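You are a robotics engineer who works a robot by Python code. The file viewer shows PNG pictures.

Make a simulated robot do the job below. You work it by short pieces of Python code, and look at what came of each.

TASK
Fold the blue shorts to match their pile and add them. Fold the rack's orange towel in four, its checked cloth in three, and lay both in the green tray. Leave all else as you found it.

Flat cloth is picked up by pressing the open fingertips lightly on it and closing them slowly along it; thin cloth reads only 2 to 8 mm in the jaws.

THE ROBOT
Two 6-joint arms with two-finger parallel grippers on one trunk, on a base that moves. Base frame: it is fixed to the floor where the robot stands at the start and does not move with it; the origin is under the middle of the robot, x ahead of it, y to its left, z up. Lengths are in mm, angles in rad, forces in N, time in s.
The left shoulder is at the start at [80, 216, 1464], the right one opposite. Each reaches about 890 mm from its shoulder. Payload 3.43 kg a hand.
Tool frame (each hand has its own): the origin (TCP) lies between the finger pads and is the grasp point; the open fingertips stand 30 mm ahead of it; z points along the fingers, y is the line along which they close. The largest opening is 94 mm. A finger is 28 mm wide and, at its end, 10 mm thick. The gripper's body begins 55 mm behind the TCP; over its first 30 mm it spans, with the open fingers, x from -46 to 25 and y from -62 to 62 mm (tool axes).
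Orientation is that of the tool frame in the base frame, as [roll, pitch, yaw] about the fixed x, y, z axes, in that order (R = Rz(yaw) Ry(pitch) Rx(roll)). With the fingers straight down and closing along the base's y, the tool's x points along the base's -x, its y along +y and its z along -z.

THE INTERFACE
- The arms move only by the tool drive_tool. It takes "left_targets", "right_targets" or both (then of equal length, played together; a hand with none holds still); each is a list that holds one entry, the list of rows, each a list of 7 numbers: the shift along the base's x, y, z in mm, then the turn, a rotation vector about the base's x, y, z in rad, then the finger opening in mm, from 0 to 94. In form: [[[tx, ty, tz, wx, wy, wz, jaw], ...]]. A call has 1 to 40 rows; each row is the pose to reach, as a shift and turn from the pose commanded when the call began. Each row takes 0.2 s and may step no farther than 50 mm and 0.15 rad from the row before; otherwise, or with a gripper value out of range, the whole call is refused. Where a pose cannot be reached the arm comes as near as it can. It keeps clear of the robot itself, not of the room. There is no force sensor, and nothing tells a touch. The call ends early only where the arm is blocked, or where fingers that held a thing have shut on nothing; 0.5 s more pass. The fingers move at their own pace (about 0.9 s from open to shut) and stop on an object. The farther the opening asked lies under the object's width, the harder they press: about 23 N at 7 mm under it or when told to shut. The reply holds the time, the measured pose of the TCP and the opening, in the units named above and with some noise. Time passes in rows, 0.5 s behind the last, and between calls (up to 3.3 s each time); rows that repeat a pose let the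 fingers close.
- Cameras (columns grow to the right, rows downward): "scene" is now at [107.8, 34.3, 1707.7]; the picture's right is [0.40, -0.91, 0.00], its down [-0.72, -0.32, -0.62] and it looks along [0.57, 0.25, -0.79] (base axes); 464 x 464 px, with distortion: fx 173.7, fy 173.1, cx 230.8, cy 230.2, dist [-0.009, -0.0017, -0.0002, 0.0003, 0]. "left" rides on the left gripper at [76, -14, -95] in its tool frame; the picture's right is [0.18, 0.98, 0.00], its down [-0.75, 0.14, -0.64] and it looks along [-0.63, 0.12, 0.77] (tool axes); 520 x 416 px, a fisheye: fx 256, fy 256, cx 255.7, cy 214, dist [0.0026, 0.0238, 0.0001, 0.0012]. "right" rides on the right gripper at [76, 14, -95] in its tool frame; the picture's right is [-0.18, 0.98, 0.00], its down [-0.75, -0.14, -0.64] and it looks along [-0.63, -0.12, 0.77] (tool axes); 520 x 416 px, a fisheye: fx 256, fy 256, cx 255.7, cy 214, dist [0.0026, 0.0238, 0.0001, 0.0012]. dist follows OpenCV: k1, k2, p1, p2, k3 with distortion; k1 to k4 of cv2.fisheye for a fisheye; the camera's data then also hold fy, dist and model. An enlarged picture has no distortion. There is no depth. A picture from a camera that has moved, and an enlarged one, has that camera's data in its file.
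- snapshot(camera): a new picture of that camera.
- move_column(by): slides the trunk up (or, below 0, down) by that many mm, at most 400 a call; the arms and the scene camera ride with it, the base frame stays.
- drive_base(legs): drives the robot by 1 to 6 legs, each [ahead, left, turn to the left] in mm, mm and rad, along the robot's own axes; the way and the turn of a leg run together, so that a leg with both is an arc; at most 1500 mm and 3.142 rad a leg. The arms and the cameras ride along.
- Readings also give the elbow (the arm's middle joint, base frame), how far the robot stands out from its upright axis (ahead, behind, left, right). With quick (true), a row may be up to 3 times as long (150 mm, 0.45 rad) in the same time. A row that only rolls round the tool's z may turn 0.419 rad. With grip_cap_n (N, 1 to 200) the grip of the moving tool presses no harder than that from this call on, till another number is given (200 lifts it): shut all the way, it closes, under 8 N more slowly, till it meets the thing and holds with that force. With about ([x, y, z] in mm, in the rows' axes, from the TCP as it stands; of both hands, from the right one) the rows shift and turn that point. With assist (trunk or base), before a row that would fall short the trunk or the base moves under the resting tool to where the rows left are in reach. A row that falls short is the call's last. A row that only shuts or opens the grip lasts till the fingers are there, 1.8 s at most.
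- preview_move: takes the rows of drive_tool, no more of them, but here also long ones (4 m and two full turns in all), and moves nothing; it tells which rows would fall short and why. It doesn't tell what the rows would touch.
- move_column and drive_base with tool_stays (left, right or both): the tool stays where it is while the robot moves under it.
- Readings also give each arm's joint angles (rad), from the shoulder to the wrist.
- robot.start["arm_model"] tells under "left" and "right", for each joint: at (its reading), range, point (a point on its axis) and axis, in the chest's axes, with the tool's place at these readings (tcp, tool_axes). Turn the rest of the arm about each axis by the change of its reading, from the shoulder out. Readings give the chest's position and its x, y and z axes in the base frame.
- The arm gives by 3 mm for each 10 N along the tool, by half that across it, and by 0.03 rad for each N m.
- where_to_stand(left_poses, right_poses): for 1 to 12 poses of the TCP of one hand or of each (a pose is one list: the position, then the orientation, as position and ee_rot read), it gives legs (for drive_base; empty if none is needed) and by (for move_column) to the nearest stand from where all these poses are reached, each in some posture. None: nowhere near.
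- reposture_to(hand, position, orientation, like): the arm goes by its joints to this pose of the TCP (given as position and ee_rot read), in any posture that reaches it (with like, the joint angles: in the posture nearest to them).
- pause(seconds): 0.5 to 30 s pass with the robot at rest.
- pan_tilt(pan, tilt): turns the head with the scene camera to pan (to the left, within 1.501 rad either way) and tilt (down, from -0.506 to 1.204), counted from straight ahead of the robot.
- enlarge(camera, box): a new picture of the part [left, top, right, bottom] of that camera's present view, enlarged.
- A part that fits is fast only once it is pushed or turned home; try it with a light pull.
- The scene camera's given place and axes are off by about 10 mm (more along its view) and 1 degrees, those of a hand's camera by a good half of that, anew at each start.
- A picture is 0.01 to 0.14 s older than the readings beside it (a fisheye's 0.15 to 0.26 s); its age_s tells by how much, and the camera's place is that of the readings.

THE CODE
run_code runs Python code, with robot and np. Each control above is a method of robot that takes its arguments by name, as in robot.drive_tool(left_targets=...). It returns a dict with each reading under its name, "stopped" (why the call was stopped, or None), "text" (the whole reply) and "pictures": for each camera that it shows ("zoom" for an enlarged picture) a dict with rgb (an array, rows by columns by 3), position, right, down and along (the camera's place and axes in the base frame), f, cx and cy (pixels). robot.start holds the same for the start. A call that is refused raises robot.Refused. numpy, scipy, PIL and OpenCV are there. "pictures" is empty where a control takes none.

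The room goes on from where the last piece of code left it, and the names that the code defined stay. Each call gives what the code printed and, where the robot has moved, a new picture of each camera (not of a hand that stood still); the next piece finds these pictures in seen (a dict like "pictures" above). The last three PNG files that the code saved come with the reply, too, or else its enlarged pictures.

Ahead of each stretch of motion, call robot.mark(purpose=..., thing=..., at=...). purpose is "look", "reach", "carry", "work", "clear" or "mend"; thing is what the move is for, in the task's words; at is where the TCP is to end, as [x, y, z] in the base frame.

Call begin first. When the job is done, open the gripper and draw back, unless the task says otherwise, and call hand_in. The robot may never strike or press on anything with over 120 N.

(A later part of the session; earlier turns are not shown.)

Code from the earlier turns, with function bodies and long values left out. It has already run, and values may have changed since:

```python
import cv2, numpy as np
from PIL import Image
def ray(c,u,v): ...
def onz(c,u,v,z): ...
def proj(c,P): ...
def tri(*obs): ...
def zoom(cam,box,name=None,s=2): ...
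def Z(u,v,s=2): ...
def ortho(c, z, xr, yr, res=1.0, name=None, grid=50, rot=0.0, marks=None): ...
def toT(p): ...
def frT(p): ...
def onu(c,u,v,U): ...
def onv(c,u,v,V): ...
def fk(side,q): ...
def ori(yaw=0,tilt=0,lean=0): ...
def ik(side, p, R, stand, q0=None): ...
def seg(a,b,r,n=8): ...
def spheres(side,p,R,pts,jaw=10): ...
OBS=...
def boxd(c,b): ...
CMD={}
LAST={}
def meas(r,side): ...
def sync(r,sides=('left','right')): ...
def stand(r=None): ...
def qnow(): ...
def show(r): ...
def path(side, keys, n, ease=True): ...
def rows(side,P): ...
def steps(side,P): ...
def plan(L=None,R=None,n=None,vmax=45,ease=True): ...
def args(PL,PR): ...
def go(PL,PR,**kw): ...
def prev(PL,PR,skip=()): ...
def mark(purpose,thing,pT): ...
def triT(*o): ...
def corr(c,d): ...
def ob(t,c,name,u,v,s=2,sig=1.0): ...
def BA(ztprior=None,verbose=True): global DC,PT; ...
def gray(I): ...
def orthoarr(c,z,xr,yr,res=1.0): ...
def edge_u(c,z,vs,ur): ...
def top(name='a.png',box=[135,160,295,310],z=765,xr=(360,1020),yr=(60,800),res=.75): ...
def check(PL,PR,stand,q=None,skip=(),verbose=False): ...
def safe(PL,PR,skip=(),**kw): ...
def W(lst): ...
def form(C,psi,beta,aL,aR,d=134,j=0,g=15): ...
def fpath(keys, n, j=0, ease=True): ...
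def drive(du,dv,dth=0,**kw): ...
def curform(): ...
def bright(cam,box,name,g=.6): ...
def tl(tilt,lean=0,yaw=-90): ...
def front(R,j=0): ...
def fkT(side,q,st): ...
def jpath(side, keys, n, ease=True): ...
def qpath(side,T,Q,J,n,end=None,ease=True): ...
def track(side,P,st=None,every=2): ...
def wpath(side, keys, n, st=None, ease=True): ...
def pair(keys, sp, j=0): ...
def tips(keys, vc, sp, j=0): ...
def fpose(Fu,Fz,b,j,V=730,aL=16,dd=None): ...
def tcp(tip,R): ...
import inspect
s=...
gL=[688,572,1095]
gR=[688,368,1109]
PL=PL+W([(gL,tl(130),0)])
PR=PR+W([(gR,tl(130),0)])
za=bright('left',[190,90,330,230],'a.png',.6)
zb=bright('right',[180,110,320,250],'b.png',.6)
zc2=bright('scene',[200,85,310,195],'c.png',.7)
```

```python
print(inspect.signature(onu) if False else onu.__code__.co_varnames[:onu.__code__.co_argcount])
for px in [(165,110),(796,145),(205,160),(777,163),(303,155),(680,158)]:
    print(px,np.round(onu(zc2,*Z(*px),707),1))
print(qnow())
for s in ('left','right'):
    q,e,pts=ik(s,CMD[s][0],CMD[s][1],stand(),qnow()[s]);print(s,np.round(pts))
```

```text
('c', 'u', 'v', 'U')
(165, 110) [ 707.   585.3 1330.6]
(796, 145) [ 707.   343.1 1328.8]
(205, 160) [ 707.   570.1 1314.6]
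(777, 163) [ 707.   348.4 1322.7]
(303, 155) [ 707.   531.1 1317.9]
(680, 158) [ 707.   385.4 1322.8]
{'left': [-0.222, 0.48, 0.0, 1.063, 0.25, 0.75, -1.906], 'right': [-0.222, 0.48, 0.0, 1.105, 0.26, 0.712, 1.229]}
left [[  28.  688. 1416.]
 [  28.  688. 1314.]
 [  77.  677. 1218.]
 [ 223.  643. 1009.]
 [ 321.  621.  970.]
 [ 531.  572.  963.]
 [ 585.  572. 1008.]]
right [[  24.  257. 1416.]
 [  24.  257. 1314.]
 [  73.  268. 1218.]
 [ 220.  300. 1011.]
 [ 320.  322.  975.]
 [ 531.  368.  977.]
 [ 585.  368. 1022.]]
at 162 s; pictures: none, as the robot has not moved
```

```python
gl=[0,-.2,0,2,0,-.7,-1.5];gr=[-.3,0,0,1.8,-.4,-.9,2.0]
vl,vr=577,363
for s,v,g in (('left',vl,gl),('right',vr,gr)):
    for u,z,a in [(600,1100,100),(512,1150,64),(512,1160,75),(505,1300,70),(505,1420,76),(505,1540,84),(505,1400,80),(505,1260,76),(505,1250,85),(505,1250,95)]:
        q,e,pts=ik(s,[u,v,z],tl(a),stand(),g);print(s,u,z,a,round(e,1),q.round(2),'elbow',pts[3].round(),'wrist',pts[5].round())
```

```text
left 600 1100 100 0.0 [-0.28  0.13  0.    1.89 -0.84 -0.39 -0.82] elbow [109. 664. 960.] wrist [ 398.  577. 1064.]
left 512 1150 64 0.0 [-0.34  0.29  0.    2.37 -0.32 -1.56 -1.41] elbow [157. 640. 977.] wrist [ 328.  577. 1240.]
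left 512 1160 75 0.0 [-0.36  0.19  0.    2.38 -0.37 -1.3  -1.37] elbow [126. 650. 965.] wrist [ 314.  577. 1213.]
left 505 1300 70 0.0 [-0.36  0.67  0.    2.43 -0.37 -1.88 -1.56] elbow [ 266.  595. 1054.] wrist [ 312.  577. 1370.]
left 505 1420 76 0.0 [-0.37  1.    0.    2.34 -0.41 -2.   -1.65] elbow [ 331.  567. 1151.] wrist [ 306.  577. 1470.]
left 505 1540 84 0.0 [-0.38  1.29  0.    2.17 -0.42 -1.97 -1.7 ] elbow [ 360.  553. 1248.] wrist [ 301.  577. 1561.]
left 505 1400 80 0.0 [-0.37  0.89  0.    2.39 -0.4  -1.88 -1.63] elbow [ 312.  574. 1116.] wrist [ 303.  577. 1436.]
left 505 1260 76 0.0 [-0.37  0.47  0.    2.46 -0.37 -1.62 -1.49] elbow [ 210.  615. 1007.] wrist [ 306.  577. 1310.]
left 505 1250 85 0.0 [-0.38  0.32  0.    2.47 -0.4  -1.33 -1.44] elbow [168. 631. 982.] wrist [ 301.  577. 1268.]
left 505 1250 95 0.0 [-0.38  0.22  0.    2.44 -0.45 -1.04 -1.37] elbow [134. 645. 968.] wrist [ 301.  577. 1232.]
right 600 1100 100 0.0 [-0.29  0.14  0.    1.88 -0.81 -0.38  2.3 ] elbow [107. 281. 960.] wrist [ 398.  363. 1064.]
right 512 1150 64 0.0 [-0.35  0.29  0.    2.36 -0.3  -1.56  1.73] elbow [155. 303. 978.] wrist [ 328.  363. 1240.]
right 512 1160 75 0.0 [-0.36  0.19  0.    2.38 -0.35 -1.3   1.76] elbow [124. 294. 966.] wrist [ 314.  363. 1213.]
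right 505 1300 70 0.0 [-0.36  0.68  0.    2.42 -0.35 -1.88  1.59] elbow [ 264.  345. 1055.] wrist [ 312.  363. 1370.]
right 505 1420 76 0.0 [-0.37  1.    0.    2.33 -0.38 -1.99  1.5 ] elbow [ 329.  371. 1151.] wrist [ 306.  363. 1470.]
right 505 1540 84 0.0 [-0.38  1.29  0.    2.16 -0.39 -1.96  1.45] elbow [ 358.  385. 1248.] wrist [ 301.  363. 1561.]
right 505 1400 80 0.0 [-0.37  0.89  0.    2.39 -0.38 -1.87  1.52] elbow [ 310.  365. 1116.] wrist [ 303.  363. 1436.]
right 505 1260 76 0.0 [-0.37  0.47  0.    2.45 -0.35 -1.61  1.65] elbow [ 208.  326. 1008.] wrist [ 306.  363. 1310.]
right 505 1250 85 0.0 [-0.38  0.33  0.    2.46 -0.38 -1.33  1.7 ] elbow [166. 311. 983.] wrist [ 301.  363. 1268.]
right 505 1250 95 0.0 [-0.38  0.22  0.    2.43 -0.43 -1.03  1.77] elbow [132. 298. 969.] wrist [ 301.  363. 1232.]
at 162 s; pictures: none, as the robot has not moved
```

```python
OBS.pop('check',None)
def keysfor(v,g,dz):
    return [(2.0,[528,v,1150],tl(80),0,g),(3.1,[506,v,1285],tl(76),0,None),(4.0,[505,v,1420],tl(80),0,None),(5.0,[505,v,1560],tl(88),0,None)]
for n in range(18,30):
    PL,QL=wpath('left',keysfor(vl,gl,0),n);PR,QR=wpath('right',keysfor(vr,gr,0),n)
    a,b=steps('left',PL),steps('right',PR)
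    if max(a[0],b[0])<46 and max(a[1],b[1])<0.147: break
print(n,a,b)
for (p,R,j),(p2,R2,j2) in zip(PL,PR):
    t1=p+30*R[:,2];t2=p2+30*R2[:,2]
    print(p.round(),R[:,2].round(2),R[:,0].round(2),'|',R2[:,2].round(2),R2[:,0].round(2),'tipdist',np.linalg.norm(t1-t2).round())
print(check(PL,PR,stand(),qnow()))
print(robot.preview_move(**args(PL,PR))['text'][:600])
```

```text
20 (np.float64(44.394492341090185), 0.12606917408279) (np.float64(45.31182586660079), 0.12481456269318399)
[ 669.  573. 1095.] [ 0.81 -0.08  0.59] [0.08 1.   0.03] | [0.81 0.07 0.59] [-0.07  1.   -0.03] tipdist 201.0
[ 648.  573. 1097.] [ 0.85 -0.14  0.5 ] [0.13 0.99 0.06] | [0.85 0.13 0.51] [-0.12  0.99 -0.05] tipdist 199.0
[ 626.  574. 1100.] [ 0.9  -0.17  0.4 ] [0.16 0.98 0.07] | [0.9  0.16 0.4 ] [-0.15  0.99 -0.07] tipdist 199.0
[ 604.  575. 1105.] [ 0.94 -0.18  0.28] [0.16 0.98 0.08] | [0.94 0.17 0.29] [-0.15  0.99 -0.08] tipdist 200.0
[ 582.  576. 1112.] [ 0.98 -0.15  0.16] [0.14 0.99 0.08] | [0.98 0.14 0.17] [-0.13  0.99 -0.07] tipdist 203.0
[ 562.  576. 1121.] [ 0.99 -0.1   0.05] [0.1  0.99 0.06] | [0.99 0.1  0.06] [-0.09  0.99 -0.06] tipdist 207.0
[ 545.  577. 1132.] [ 1.   -0.05 -0.05] [0.05 1.   0.04] | [ 1.    0.05 -0.05] [-0.05  1.   -0.04] tipdist 211.0
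[ 532.  577. 1145.] [ 0.99 -0.01 -0.14] [0.01 1.   0.01] | [ 0.99  0.01 -0.14] [-0.01  1.   -0.01] tipdist 213.0
[ 522.  577. 1164.] [ 0.98  0.01 -0.22] [-0.01  1.   -0.01] | [ 0.98 -0.01 -0.22] [0.01 1.   0.01] tipdist 215.0
[ 514.  577. 1199.] [ 0.97  0.01 -0.25] [-0.02  1.   -0.02] | [ 0.97 -0.01 -0.25] [0.02 1.   0.01] tipdist 215.0
[ 508.  577. 1243.] [ 0.97  0.01 -0.25] [-0.01  1.   -0.01] | [ 0.97 -0.01 -0.25] [0.01 1.   0.01] tipdist 214.0
[ 506.  577. 1286.] [ 0.97 -0.   -0.24] [0. 1. 0.] | [ 0.97  0.   -0.24] [-0.  1. -0.] tipdist 214.0
[ 505.  577. 1329.] [ 0.97 -0.   -0.23] [0. 1. 0.] | [ 0.97  0.   -0.23] [-0.  1. -0.] tipdist 214.0
[ 505.  577. 1373.] [ 0.98  0.   -0.21] [0. 1. 0.] | [ 0.98 -0.   -0.21] [-0.  1. -0.] tipdist 214.0
[ 505.  577. 1414.] [ 0.98  0.   -0.18] [-0.  1.  0.] | [ 0.98 -0.   -0.18] [ 0.  1. -0.] tipdist 214.0
[ 505.  577. 1450.] [ 0.99 -0.   -0.14] [ 0.  1. -0.] | [ 0.99  0.   -0.14] [-0.  1.  0.] tipdist 214.0
[ 505.  577. 1483.] [ 1.  -0.  -0.1] [0. 1. 0.] | [ 1.   0.  -0.1] [-0.  1. -0.] tipdist 214.0
[ 505.  577. 1512.] [ 1.   -0.   -0.07] [0. 1. 0.] | [ 1.    0.   -0.07] [-0.  1. -0.] tipdist 214.0
[ 505.  577. 1538.] [ 1.   -0.   -0.05] [0. 1. 0.] | [ 1.    0.   -0.05] [-0.  1. -0.] tipdist 214.0
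[ 505.  577. 1560.] [ 1.    0.   -0.03] [-0.  1. -0.] | [ 1.    0.   -0.03] [-0.  1. -0.] tipdist 214.0
  near: {}
True
every row is in reach
at 162 s; pictures: scene
```

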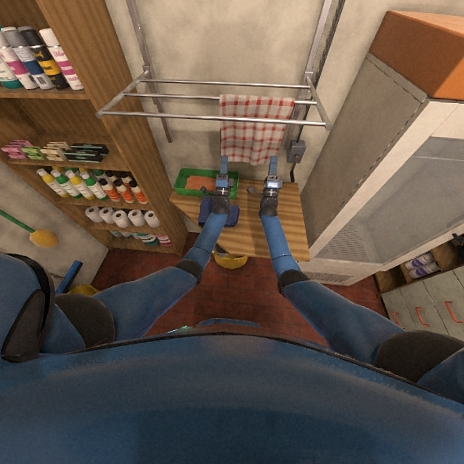

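```python
mark('carry','checked cloth',[505,vl,1560])
r=go(PL,PR)
zc=bright('scene',[130,0,370,240],'c.png',.7)
```

```text
left [ 505.4  576.6 1559.6] err [ 0.4 -0.4 -0.4] rot err [ 0.009 -0.004 -0.004] w 2.0
right [ 505.7  363.2 1559.7] err [ 0.7  0.2 -0.3] rot err [-0.002  0.001 -0.002] w 6.0
t 166.9 stand [-5.36630e+01  4.73233e+02 -1.00000e-02  1.31390e+03] stopped None
["left joints allow a turn about the tool's z of: [1.222, -4.712]", "right joints allow a turn about the tool's z of: [1.571, -4.363]"]
at 167 s; pictures: scene, right, left, c.png
```

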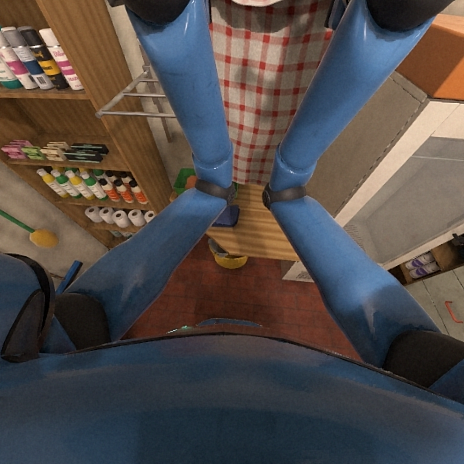

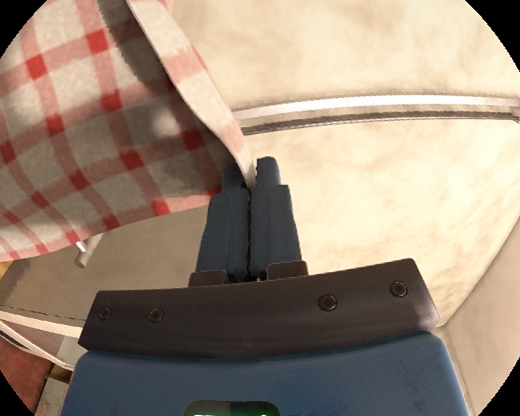

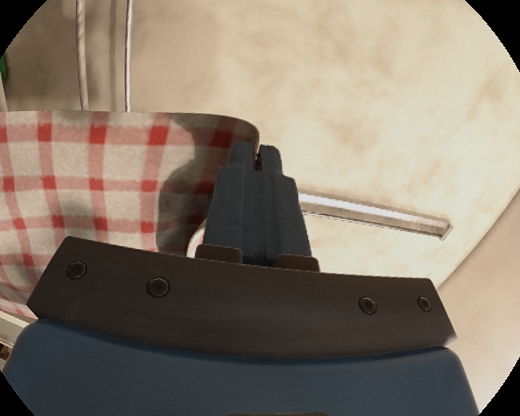

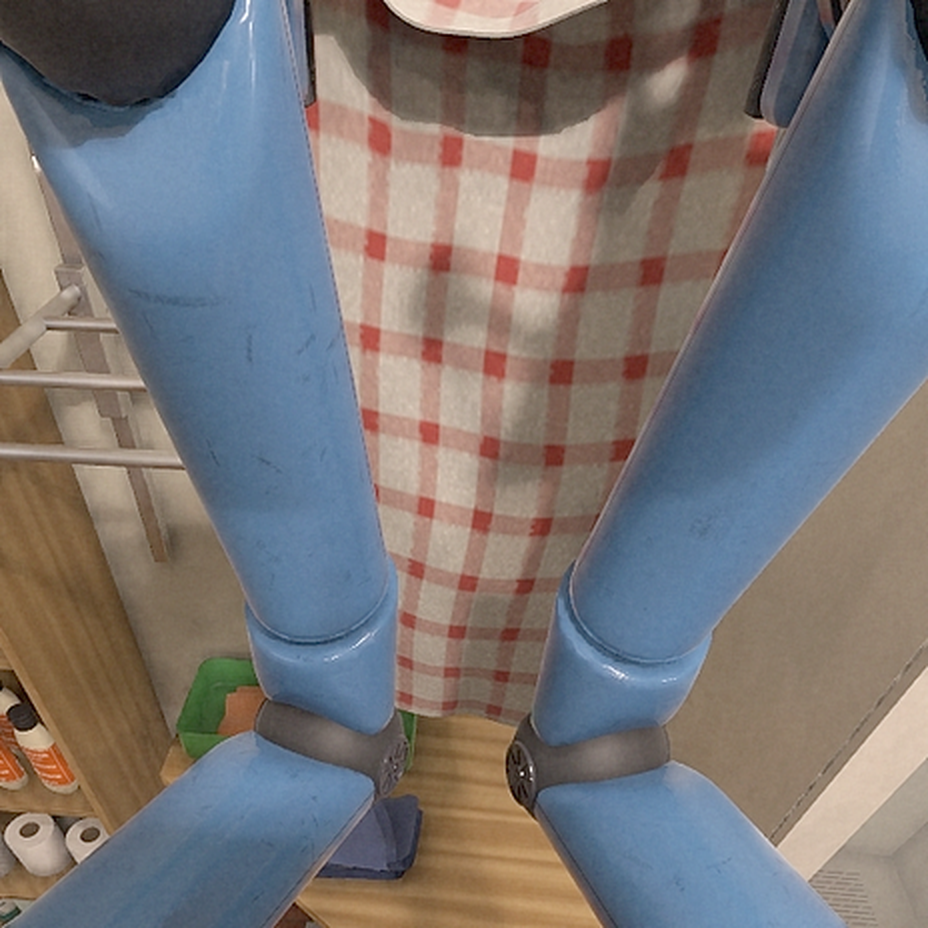

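```python
for U in (525,545,560):
    print(U,[np.round(onu(zc,*Z(*px),U)) for px in [(400,712),(460,715),(520,725),(520,165),(508,268),(494,363),(488,447),(481,518),(467,582),(457,633),(450,676)]])
for c in ('left','right'):
    p=robot.snapshot(camera=c)['pictures'][c]
    im=np.clip((p['rgb']/255.)**0.7*255,0,255).astype(np.uint8)
    Image.fromarray(im).resize((im.shape[1]*2,im.shape[0]*2),Image.LANCZOS).save(c+'_now.png')
    globals()['p_'+c]=corr(p,DC[c])
```

```text
525 [array([ 525.,  519., 1141.]), array([ 525.,  462., 1143.]), array([ 525.,  405., 1136.]), array([ 525.,  466., 1491.]), array([ 525.,  466., 1454.]), array([ 525.,  467., 1412.]), array([ 525.,  465., 1367.]), array([ 525.,  464., 1323.]), array([ 525.,  469., 1274.]), array([ 525.,  473., 1229.]), array([ 525.,  475., 1186.])]
545 [array([ 545.,  520., 1124.]), array([ 545.,  461., 1125.]), array([ 545.,  401., 1118.]), array([ 545.,  465., 1488.]), array([ 545.,  465., 1449.]), array([ 545.,  467., 1406.]), array([ 545.,  464., 1359.]), array([ 545.,  463., 1313.]), array([ 545.,  468., 1262.]), array([ 545.,  472., 1216.]), array([ 545.,  475., 1170.])]
560 [array([ 560.,  521., 1111.]), array([ 560.,  460., 1112.]), array([ 560.,  399., 1105.]), array([ 560.,  464., 1486.]), array([ 560.,  464., 1446.]), array([ 560.,  466., 1401.]), array([ 560.,  464., 1353.]), array([ 560.,  463., 1305.]), array([ 560.,  468., 1254.]), array([ 560.,  472., 1205.]), array([ 560.,  474., 1159.])]
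at 171 s; pictures: left_now.png, right_now.png
```

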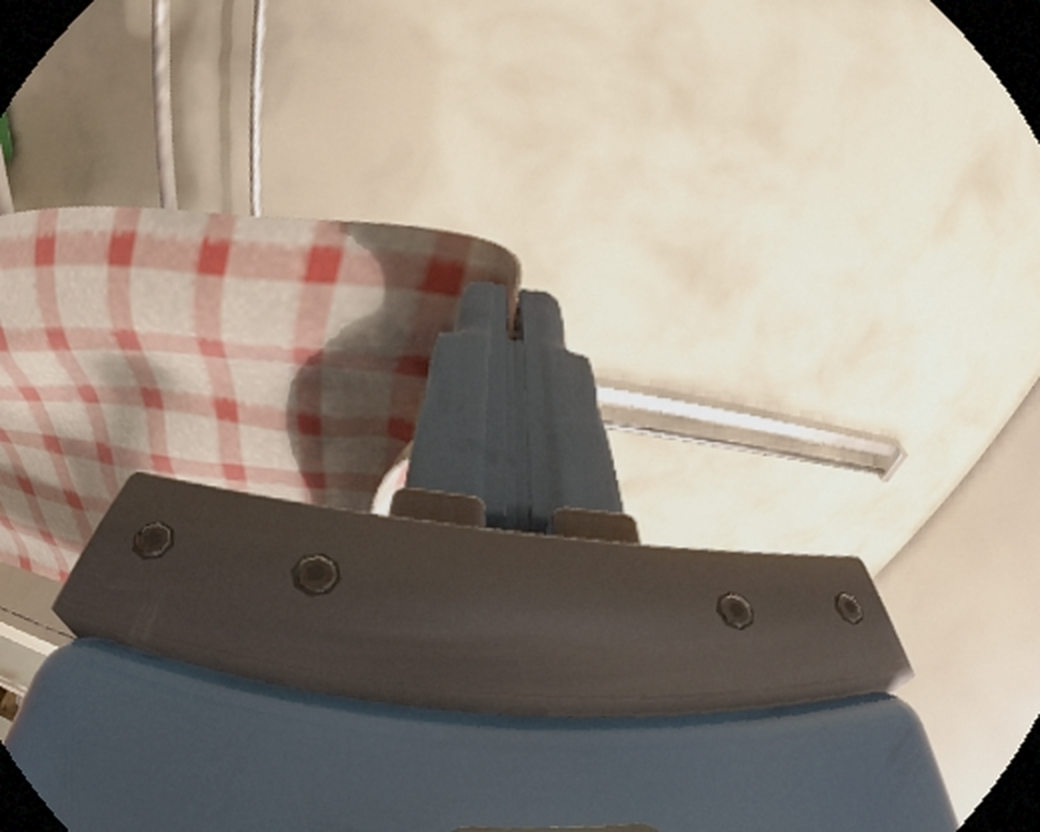

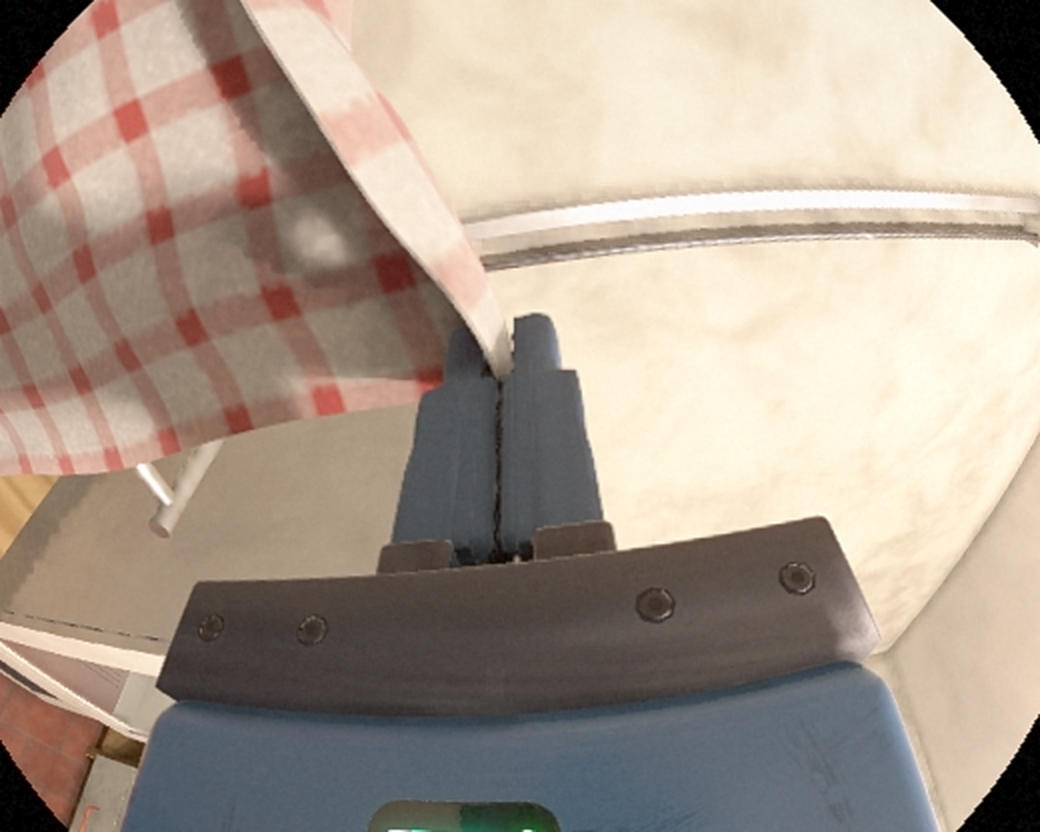

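```python
zc=bright('scene',[170,0,370,200],'c.png',.7)
zb=bright('right',[0,60,260,320],'b.png',.7)
za=bright('left',[0,60,280,340],'a.png',.7)
```

```text
at 171 s; pictures: c.png, b.png, a.png
```

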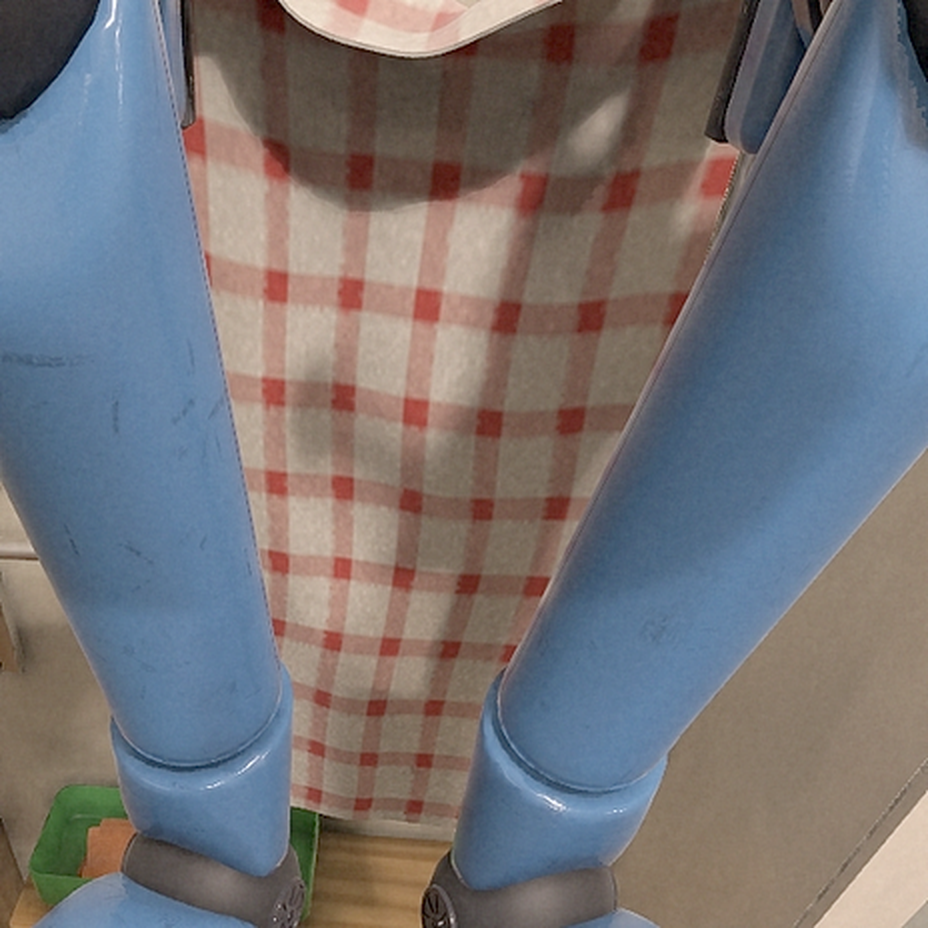

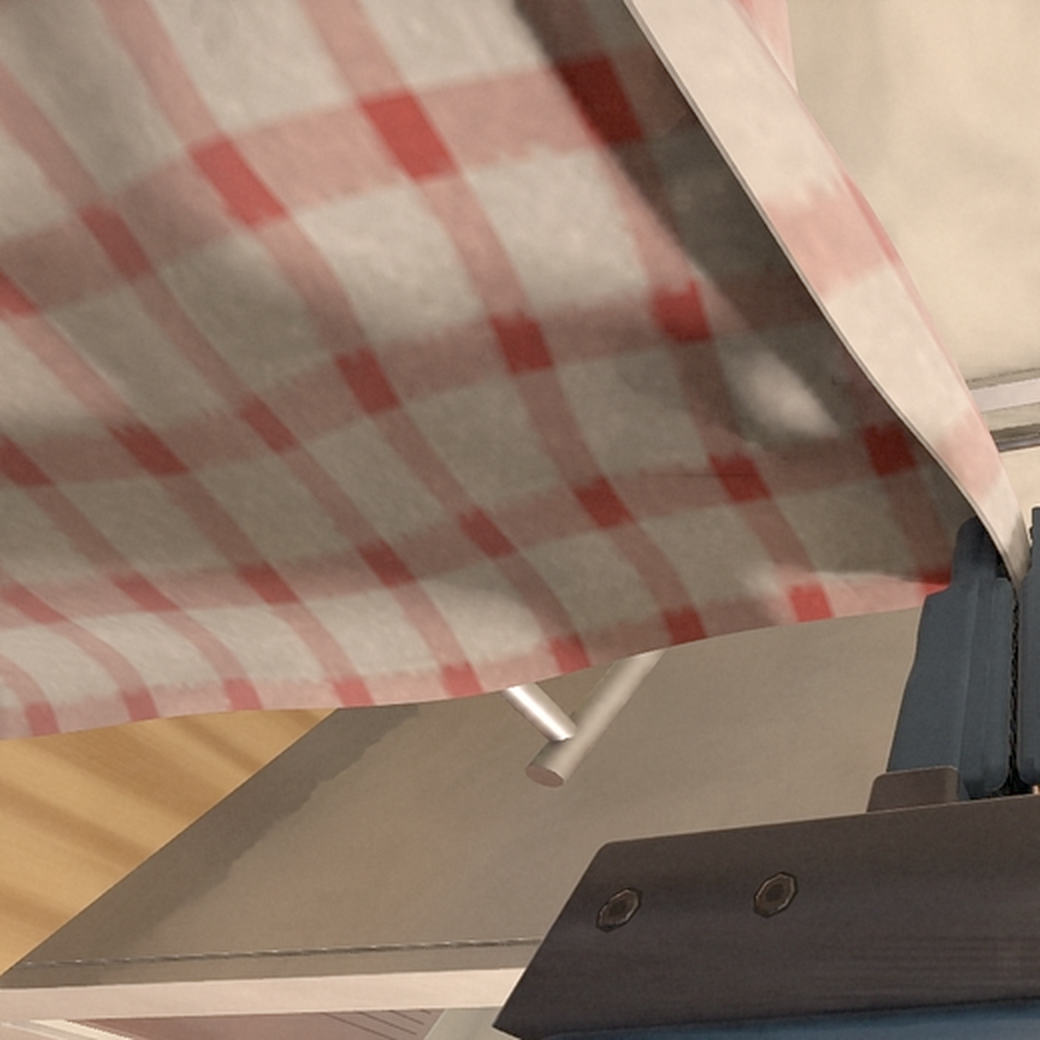

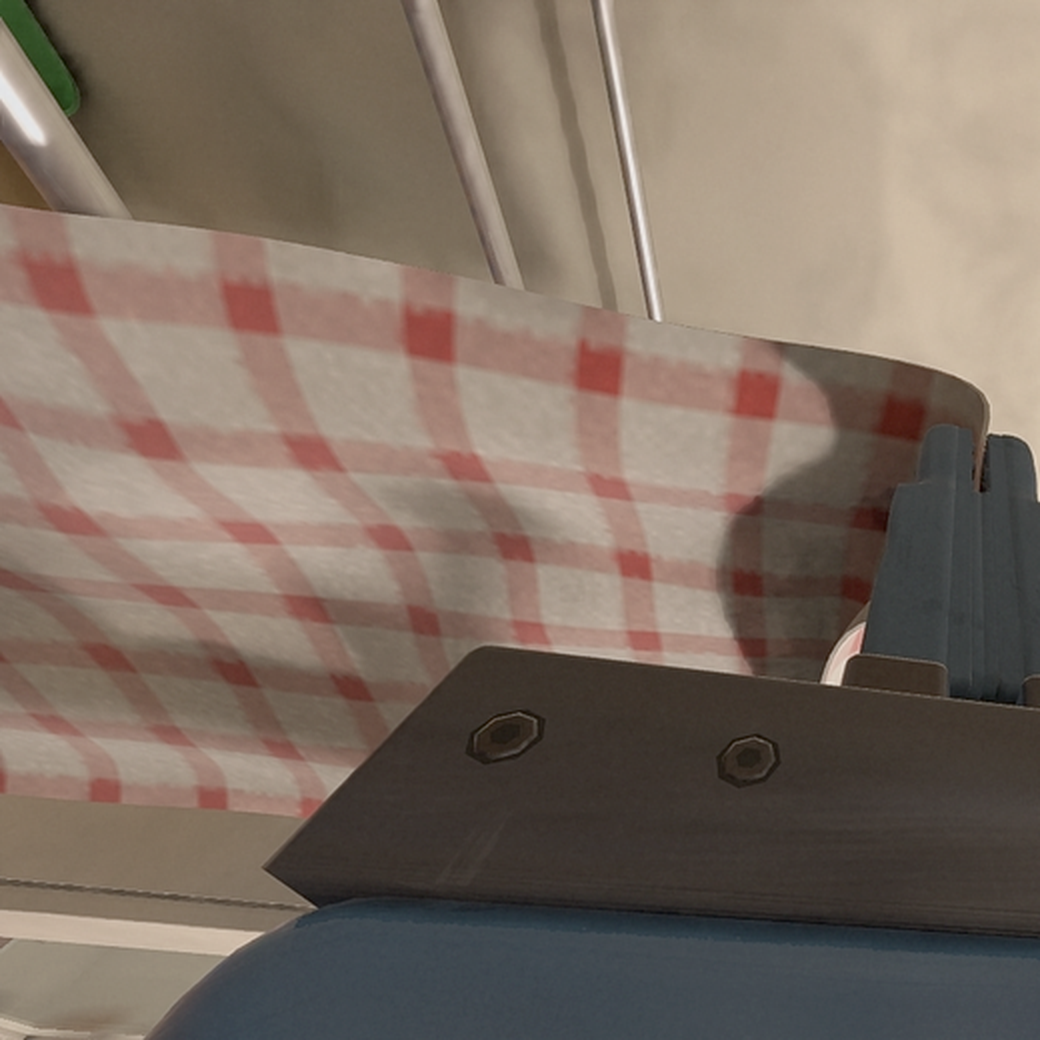

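```python
pts3=[]
for a,b in [((360,172),(747,585)),((350,294),(635,565)),((343,396),(514,547)),((343,488),(392,538)),((343,567),(248,532)),((334,642),(72,520)),((275,288),(610,489)),((272,391),(462,466)),((273,482),(315,453)),((277,560),(150,440))]:
    p,e=triT((zc,*Z(*a)),(za,*Z(*b)));pts3.append(p);print(p.round(1),e)
for U in (535,545,555):
    print(U,[np.round(onu(zc,*Z(*px),U)) for px in [(389,645),(376,708),(368,760),(363,805),(362,819),(300,808),(455,825)]])
print([np.round(onu(zc,*Z(*px),U)) for U in (490,505,520) for px in [(420,57)]])
```

```text
[ 568.   500.8 1489.7] [2.3, 2.3]
[ 567.5  502.4 1450.7] [2.1, 2.1]
[ 565.8  503.5 1411.9] [2.3, 2.3]
[ 564.6  500.2 1371.7] [1.6, 1.6]
[ 559.2  497.9 1332.1] [2.4, 2.4]
[ 551.   500.1 1291.3] [1.8, 1.8]
[ 560.2  538.5 1453.7] [1.8, 1.8]
[ 556.3  540.3 1415.6] [2.3, 2.3]
[ 553.   539.2 1377.4] [1.3, 1.3]
[ 549.4  537.  1339. ] [1.6, 1.6]
535 [array([ 535.,  464., 1301.]), array([ 535.,  468., 1259.]), array([ 535.,  469., 1219.]), array([ 535.,  469., 1180.]), array([ 535.,  469., 1167.]), array([ 535.,  517., 1173.]), array([ 535.,  397., 1168.])]
545 [array([ 545.,  463., 1296.]), array([ 545.,  467., 1253.]), array([ 545.,  469., 1212.]), array([ 545.,  469., 1172.]), array([ 545.,  468., 1159.]), array([ 545.,  518., 1166.]), array([ 545.,  396., 1159.])]
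555 [array([ 555.,  463., 1291.]), array([ 555.,  467., 1246.]), array([ 555.,  468., 1205.]), array([ 555.,  468., 1164.]), array([ 555.,  468., 1151.]), array([ 555.,  518., 1158.]), array([ 555.,  394., 1151.])]
[array([ 490.,  479., 1529.]), array([ 505.,  479., 1528.]), array([ 520.,  479., 1527.])]
at 171 s; pictures: none, as the robot has not moved
```

```python
SP=225
kl,kr=pair([(1,502,470,1400,86),(2,503,470,1242,97)],SP,0)
PL,PR=plan(kl,kr)
print(steps('left',PL),steps('right',PR))
# check the stand at the tray first (nothing moves)
st2=(170,725,-0.0,1313.9)
tl_,tr_=tips([(0,760,1245,97),(1,958,1205,90),(2,828,1050,52),(3,970,912,25),(4,850,802,28)],745,SP,0)
print(check([(p,R,j) for t,p,R,j in tl_],[(p,R,j) for t,p,R,j in tr_],st2,{'left':gl,'right':gr},verbose=True))
mark('carry','checked cloth',[503,470+SP/2,1242])
r=safe(PL,PR)
```

```text
(np.float64(43.287071488181645), 0.05066018316880442) (np.float64(43.287071488181645), 0.05066018316880442)
  left 0 [-0.29  0.16  0.    2.44 -0.36 -0.94 -1.39] elbow [341. 913. 962.]
  right 0 [-0.42  0.19  0.    2.4  -0.52 -0.95  1.83] elbow [346. 552. 965.]
  left 1 [-0.17  0.54  0.    1.75 -0.26 -0.74 -1.38] elbow [ 465.  903. 1022.]
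  right 1 [-0.25  0.56  0.    1.72 -0.38 -0.74  1.86] elbow [ 466.  566. 1027.]
  left 2 [-0.21  0.35  0.    2.05 -0.16 -1.5  -1.43] elbow [406. 908. 986.]
  right 2 [-0.3   0.37  0.    2.01 -0.24 -1.5   1.78] elbow [409. 559. 990.]
  left 3 [-0.13  0.9   0.    0.81 -0.06 -1.28 -1.43] elbow [ 554.  900. 1118.]
  right 3 [-0.2   0.93  0.    0.74 -0.09 -1.25  1.78] elbow [ 557.  570. 1129.]
  left 4 [-0.17  0.41  0.    1.32 -0.08 -1.25 -1.4 ] elbow [425. 911. 996.]
  right 4 [-0.25  0.43  0.    1.28 -0.12 -1.24  1.83] elbow [ 430.  555. 1001.]
  near: {('left', 'armL'): (11, 'body', 0), ('left', 'rail1'): (32, 'body', 0), ('right', 'rail1'): (32, 'body', 0), ('left', 'shelf'): (18, 'cam', 4), ('left', 'wall'): (12, 'body', 3), ('right', 'wall'): (12, 'body', 3), ('right', 'pile'): (26, 'body', 4)}
True
  near: {}
rows 9 every row is in reach
left [ 503.   582.  1241.9] err [ 0.  -0.5 -0.1] rot err [ 0.007  0.003 -0.006] w 2.0
right [ 502.7  357.8 1241.3] err [-0.3  0.3 -0.7] rot err [-0.     0.001  0.001] w 5.8
t 173.8 stand [-5.37850e+01  4.73304e+02 -1.00000e-02  1.31390e+03] stopped None
["left joints allow a turn about the tool's z of: [1.571, -4.363]", "right joints allow a turn about the tool's z of: [1.222, -4.712]"]
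at 174 s; pictures: scene, right, left
```

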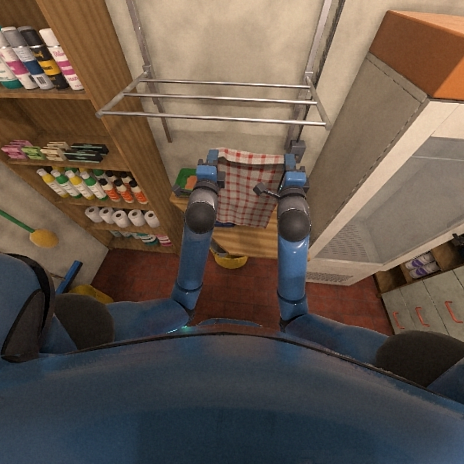

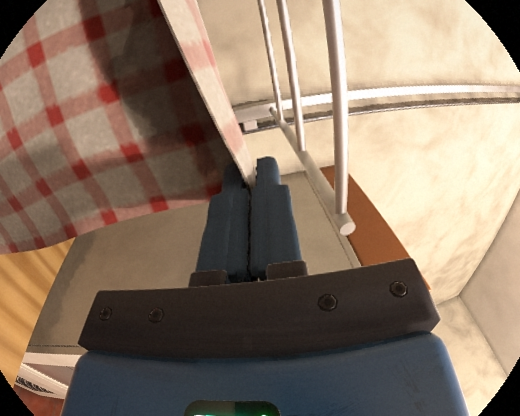

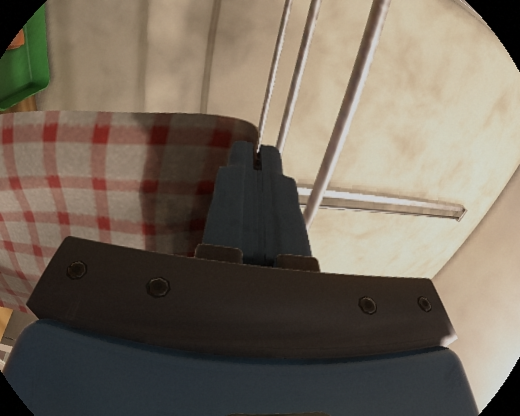

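```python
zc=bright('scene',[180,130,320,270],'c.png',.7)
s0=stand()
for f in (0.3,0.5,0.7,0.85,1.0):
    d=np.array([224*f,250*f,0])
    check([(CMD['left'][0]+d,CMD['left'][1],0)],[(CMD['right'][0]+d,CMD['right'][1],0)],(s0[0]+d[0],s0[1]+d[1],s0[2],s0[3]),qnow())
```

```text
near: {}
  near: {('left', 'rail1'): (22, 'body', 0), ('right', 'rail1'): (22, 'body', 0)}
  near: {('left', 'rail1'): (6, 'body', 0), ('right', 'rail1'): (6, 'body', 0)}
  near: {('left', 'rail1'): (17, 'body', 0), ('right', 'rail1'): (17, 'body', 0)}
  near: {('left', 'armL'): (33, 'body', 0), ('left', 'rail1'): (30, 'body', 0), ('right', 'rail1'): (30, 'body', 0)}
at 174 s; pictures: c.png
```

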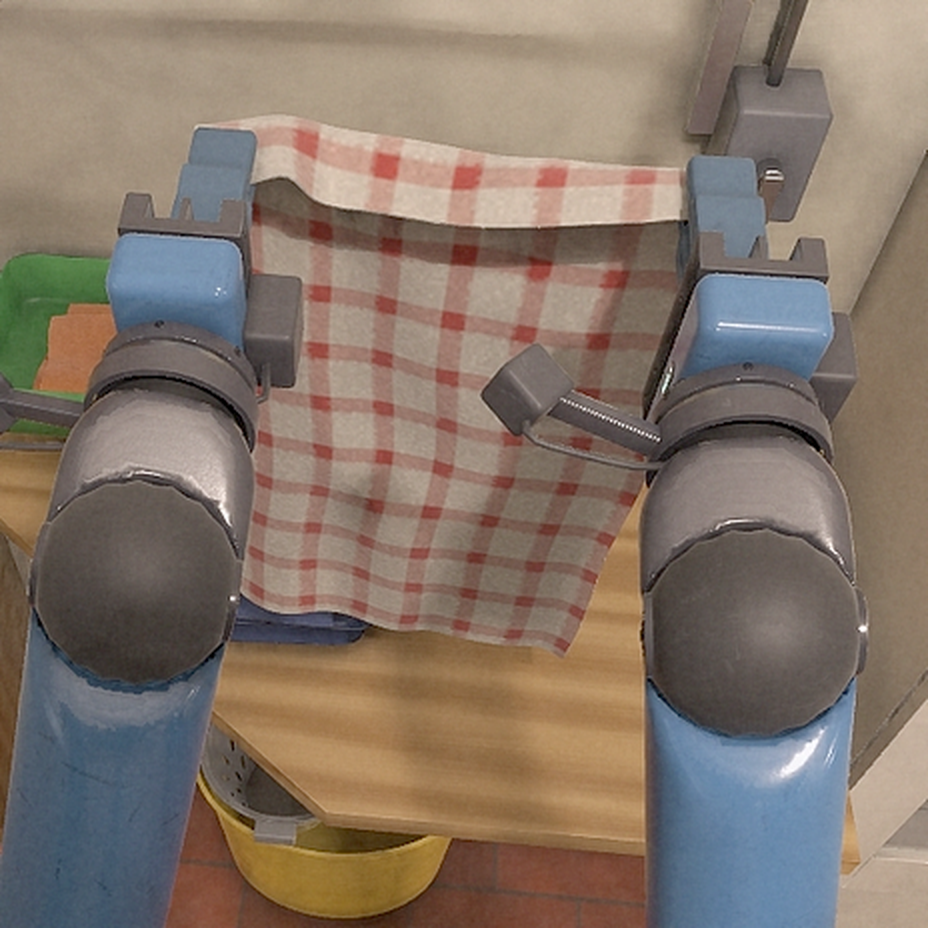

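```python
pl=corr(seen['left'],DC['left']);pr=corr(seen['right'],DC['right'])
print([np.round(onu(pl,*px,581)) for px in [(381,5),(350,100),(312,210)]])
print([np.round(onu(pr,*px,581)) for px in [(331,5),(338,100),(342,205)]])
for U in (525,535,545): print([np.round(onu(zc,*Z(*px),U)) for px in [(565,655),(470,640),(380,627),(300,612),(245,595)]])
```

```text
[array([ 581.,  693., 1317.]), array([ 581.,  620., 1316.]), array([ 581.,  516., 1318.])]
[array([ 581.,  450., 1319.]), array([ 581.,  382., 1318.]), array([ 581.,  282., 1321.])]
[array([525., 360., 870.]), array([525., 430., 878.]), array([525., 496., 885.]), array([525., 554., 896.]), array([525., 593., 911.])]
[array([535., 358., 855.]), array([535., 429., 864.]), array([535., 496., 871.]), array([535., 556., 882.]), array([535., 596., 897.])]
[array([545., 355., 841.]), array([545., 428., 850.]), array([545., 497., 857.]), array([545., 557., 868.]), array([545., 598., 884.])]
at 174 s; pictures: none, as the robot has not moved
```

```python
mark('carry','checked cloth',[727,834,1242])
r=drive(224,252,0.0)
```

```text
left [ 724.   834.3 1243.1] err [0. 0. 0.] rot err [0. 0. 0.] w 2.0
right [ 724.1  610.1 1242.5] err [0. 0. 0.] rot err [0. 0. 0.] w 5.8
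t 176.9 stand [ 1.67089e+02  7.25623e+02 -4.00000e-03  1.31390e+03] stopped None
at 177 s; pictures: scene, right, left
```

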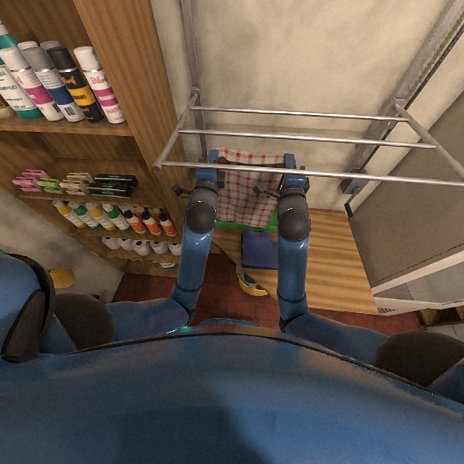

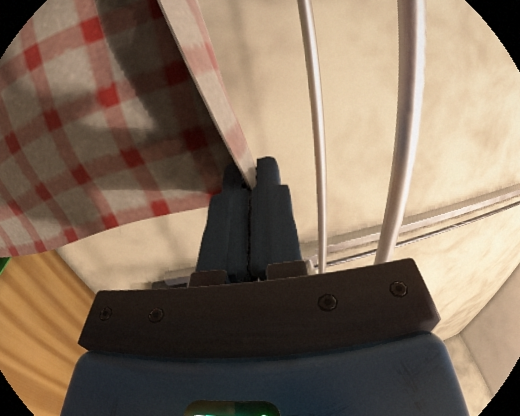

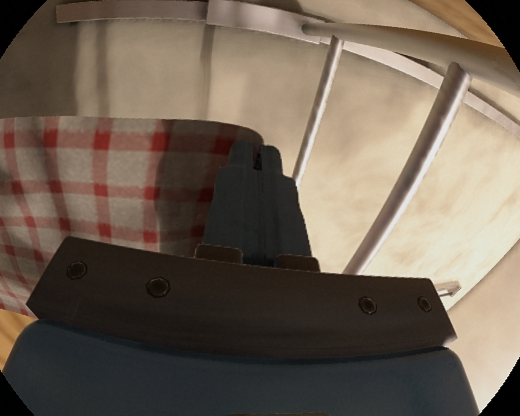

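```python
OBS['rail3']=([841,265,1308],[859,900,1326])
for k in ('rail1','rail2'): OBS[k][0][2]=1308
OBS['armL'][0][2]=1305
VC=745
kl,kr=tips([(1,862,1236,93),(2,946,1202,85)],VC,SP,0)
kl[0][1][1]-=8;kr[0][1][1]-=8
PL,PR=plan(kl,kr,n=9)
print(steps('left',PL),steps('right',PR))
mark('carry','checked cloth',kl[-1][1])
r=safe(PL,PR)
```

```text
(np.float64(27.390302125319174), 0.036843769577312016) (np.float64(27.322913229592263), 0.036843769577312016)
  near: {('left', 'rail2'): (10, 'body', 2), ('left', 'armL'): (21, 'body', 4), ('right', 'rail2'): (11, 'body', 2), ('left', 'rail1'): (33, 'wrist', 2), ('left', 'shelf'): (18, 'cam', 8), ('right', 'rail1'): (33, 'wrist', 2), ('left', 'rail3'): (28, 'body', 6), ('right', 'rail3'): (28, 'body', 6)}
rows 9 every row is in reach
left [ 917.4  859.2 1203.6] err [ 1.3  1.7 -1. ] rot err [-0.004 -0.002  0.003] w 2.0
right [ 917.4  634.2 1204.1] err [ 1.2  1.7 -0.5] rot err [-0.004  0.002  0.003] w 5.8
t 179.8 stand [ 1.69040e+02  7.27264e+02 -4.00000e-03  1.31390e+03] stopped None
["left joints allow a turn about the tool's z of: [1.571, -4.363]", "right joints allow a turn about the tool's z of: [1.222, -4.712]"]
at 180 s; pictures: scene, right, left
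```

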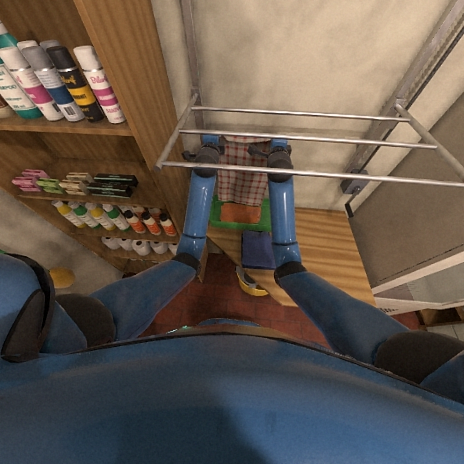

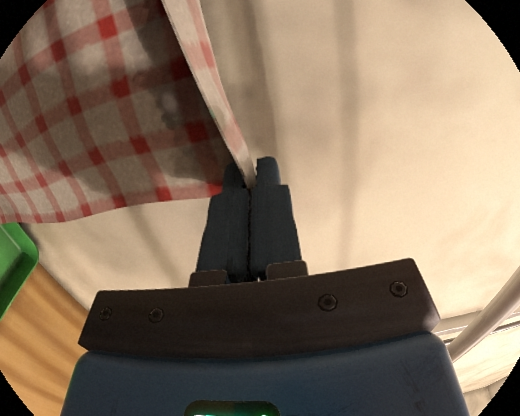

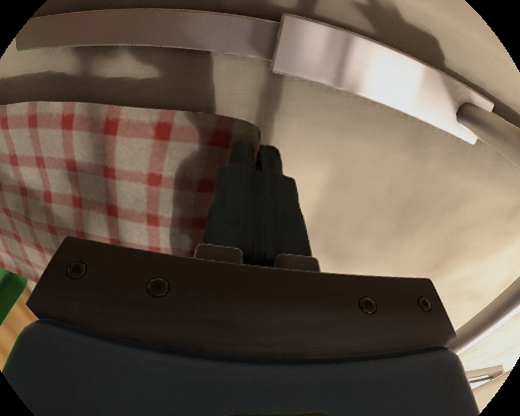

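```python
sync(LAST['r'])
zc=bright('scene',[200,165,280,245],'c.png',.6)
zb=bright('right',[0,130,140,290],'b.png',.6)
za=bright('left',[0,90,200,330],'a.png',.6)
```

```text
at 181 s; pictures: c.png, b.png, a.png
```

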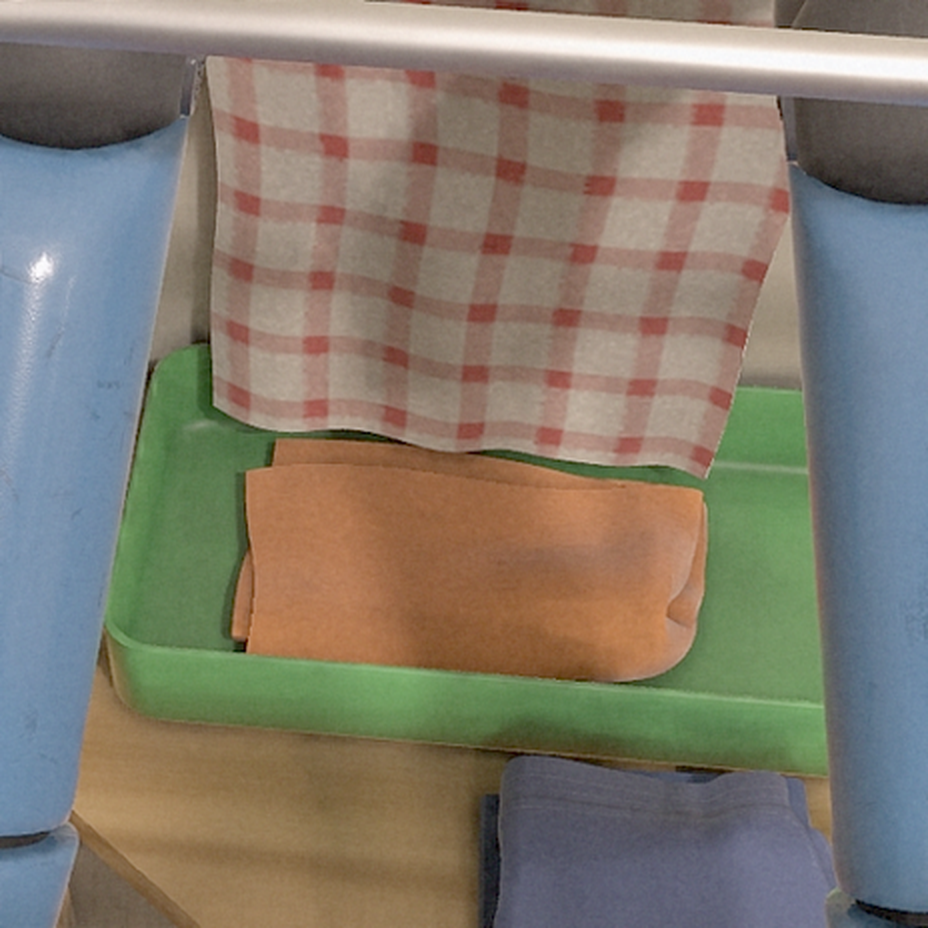

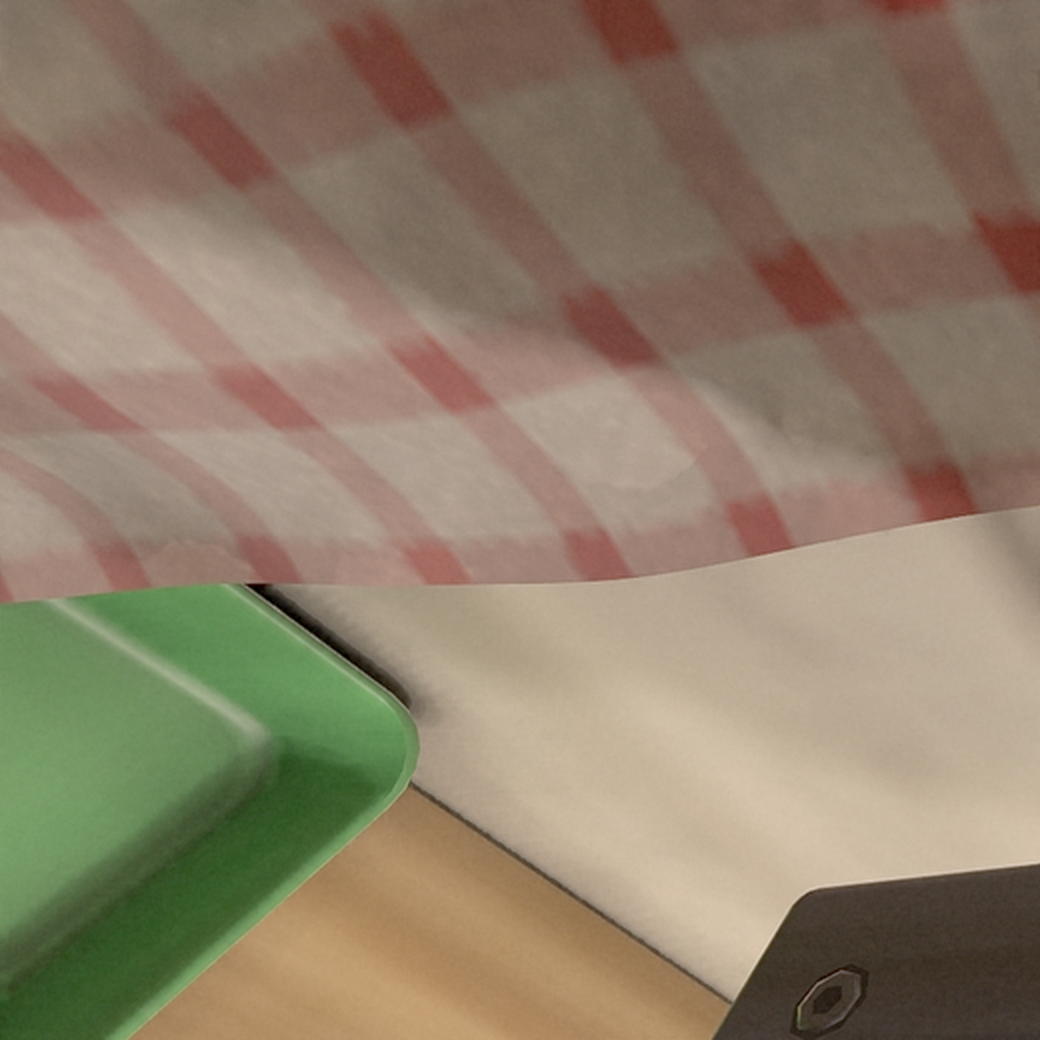

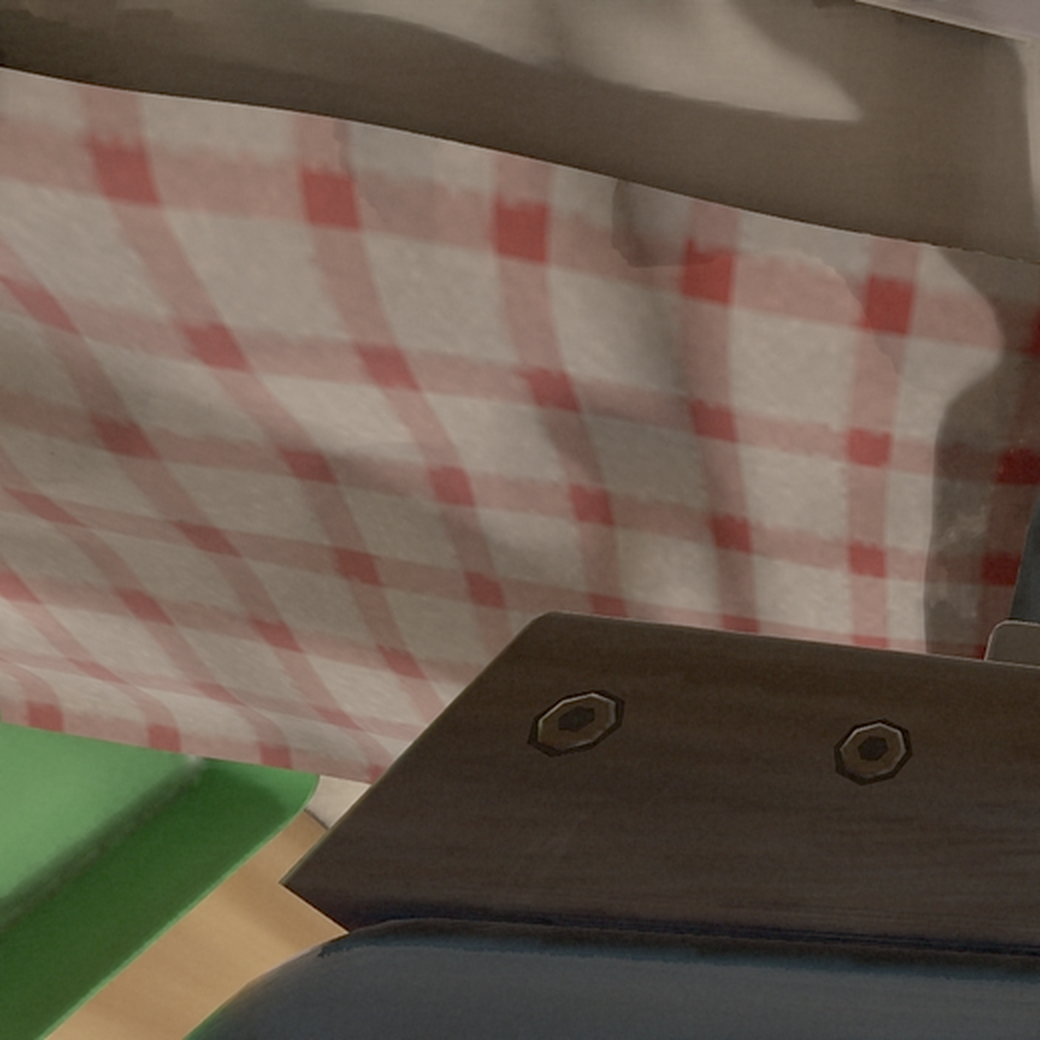

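```python
print([np.round(onu(zb,*Z(*px),958)) for px in [(940,495),(760,525),(597,555),(435,562),(268,562),(122,565)]])
print([np.round(onu(zc,*Z(*px),958)) for px in [(780,200),(755,270),(735,337),(718,398),(703,457)]])
for z in (800,808,816):
    print(z,[np.round(onz(zc,*Z(*px),z)) for px in [(213,404),(260,427),(330,430),(400,440),(470,452),(560,458),(640,464),(707,476)]])
print('towel',[np.round(onz(zc,*Z(*px),z)) for px,z in [((247,470),780),((275,439),772),((470,478),783),((701,489),785),((247,650),780),((660,675),785)]])
print('rim',[np.round(onz(zc,*Z(*px),825)) for px in [(200,345),(780,390),(110,632),(500,675),(820,705)]])
```

```text
[array([ 958.,  622., 1090.]), array([ 958.,  619., 1048.]), array([ 958.,  616., 1004.]), array([958., 618., 963.]), array([958., 622., 920.]), array([958., 625., 880.])]
[array([958., 620., 974.]), array([958., 624., 933.]), array([958., 626., 892.]), array([958., 628., 851.]), array([958., 629., 809.])]
800 [array([1166.,  606.,  800.]), array([1146.,  584.,  800.]), array([1139.,  549.,  800.]), array([1127.,  515.,  800.]), array([1114.,  482.,  800.]), array([1103.,  437.,  800.]), array([1093.,  398.,  800.]), array([1080.,  367.,  800.])]
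808 [array([1158.,  606.,  808.]), array([1139.,  585.,  808.]), array([1132.,  550.,  808.]), array([1120.,  516.,  808.]), array([1107.,  483.,  808.]), array([1096.,  440.,  808.]), array([1086.,  401.,  808.]), array([1073.,  370.,  808.])]
816 [array([1151.,  607.,  816.]), array([1132.,  585.,  816.]), array([1124.,  551.,  816.]), array([1113.,  518.,  816.]), array([1100.,  485.,  816.]), array([1089.,  442.,  816.]), array([1079.,  404.,  816.]), array([1067.,  373.,  816.])]
towel [array([1136.,  593.,  780.]), array([1163.,  575.,  772.]), array([1111.,  481.,  783.]), array([1085.,  367.,  785.]), array([1022.,  607.,  780.]), array([974., 415., 785.])]
rim [array([1183.,  609.,  825.]), array([1109.,  326.,  825.]), array([1008.,  670.,  825.]), array([958., 498., 825.]), array([920., 360., 825.])]
at 181 s; pictures: none, as the robot has not moved
```

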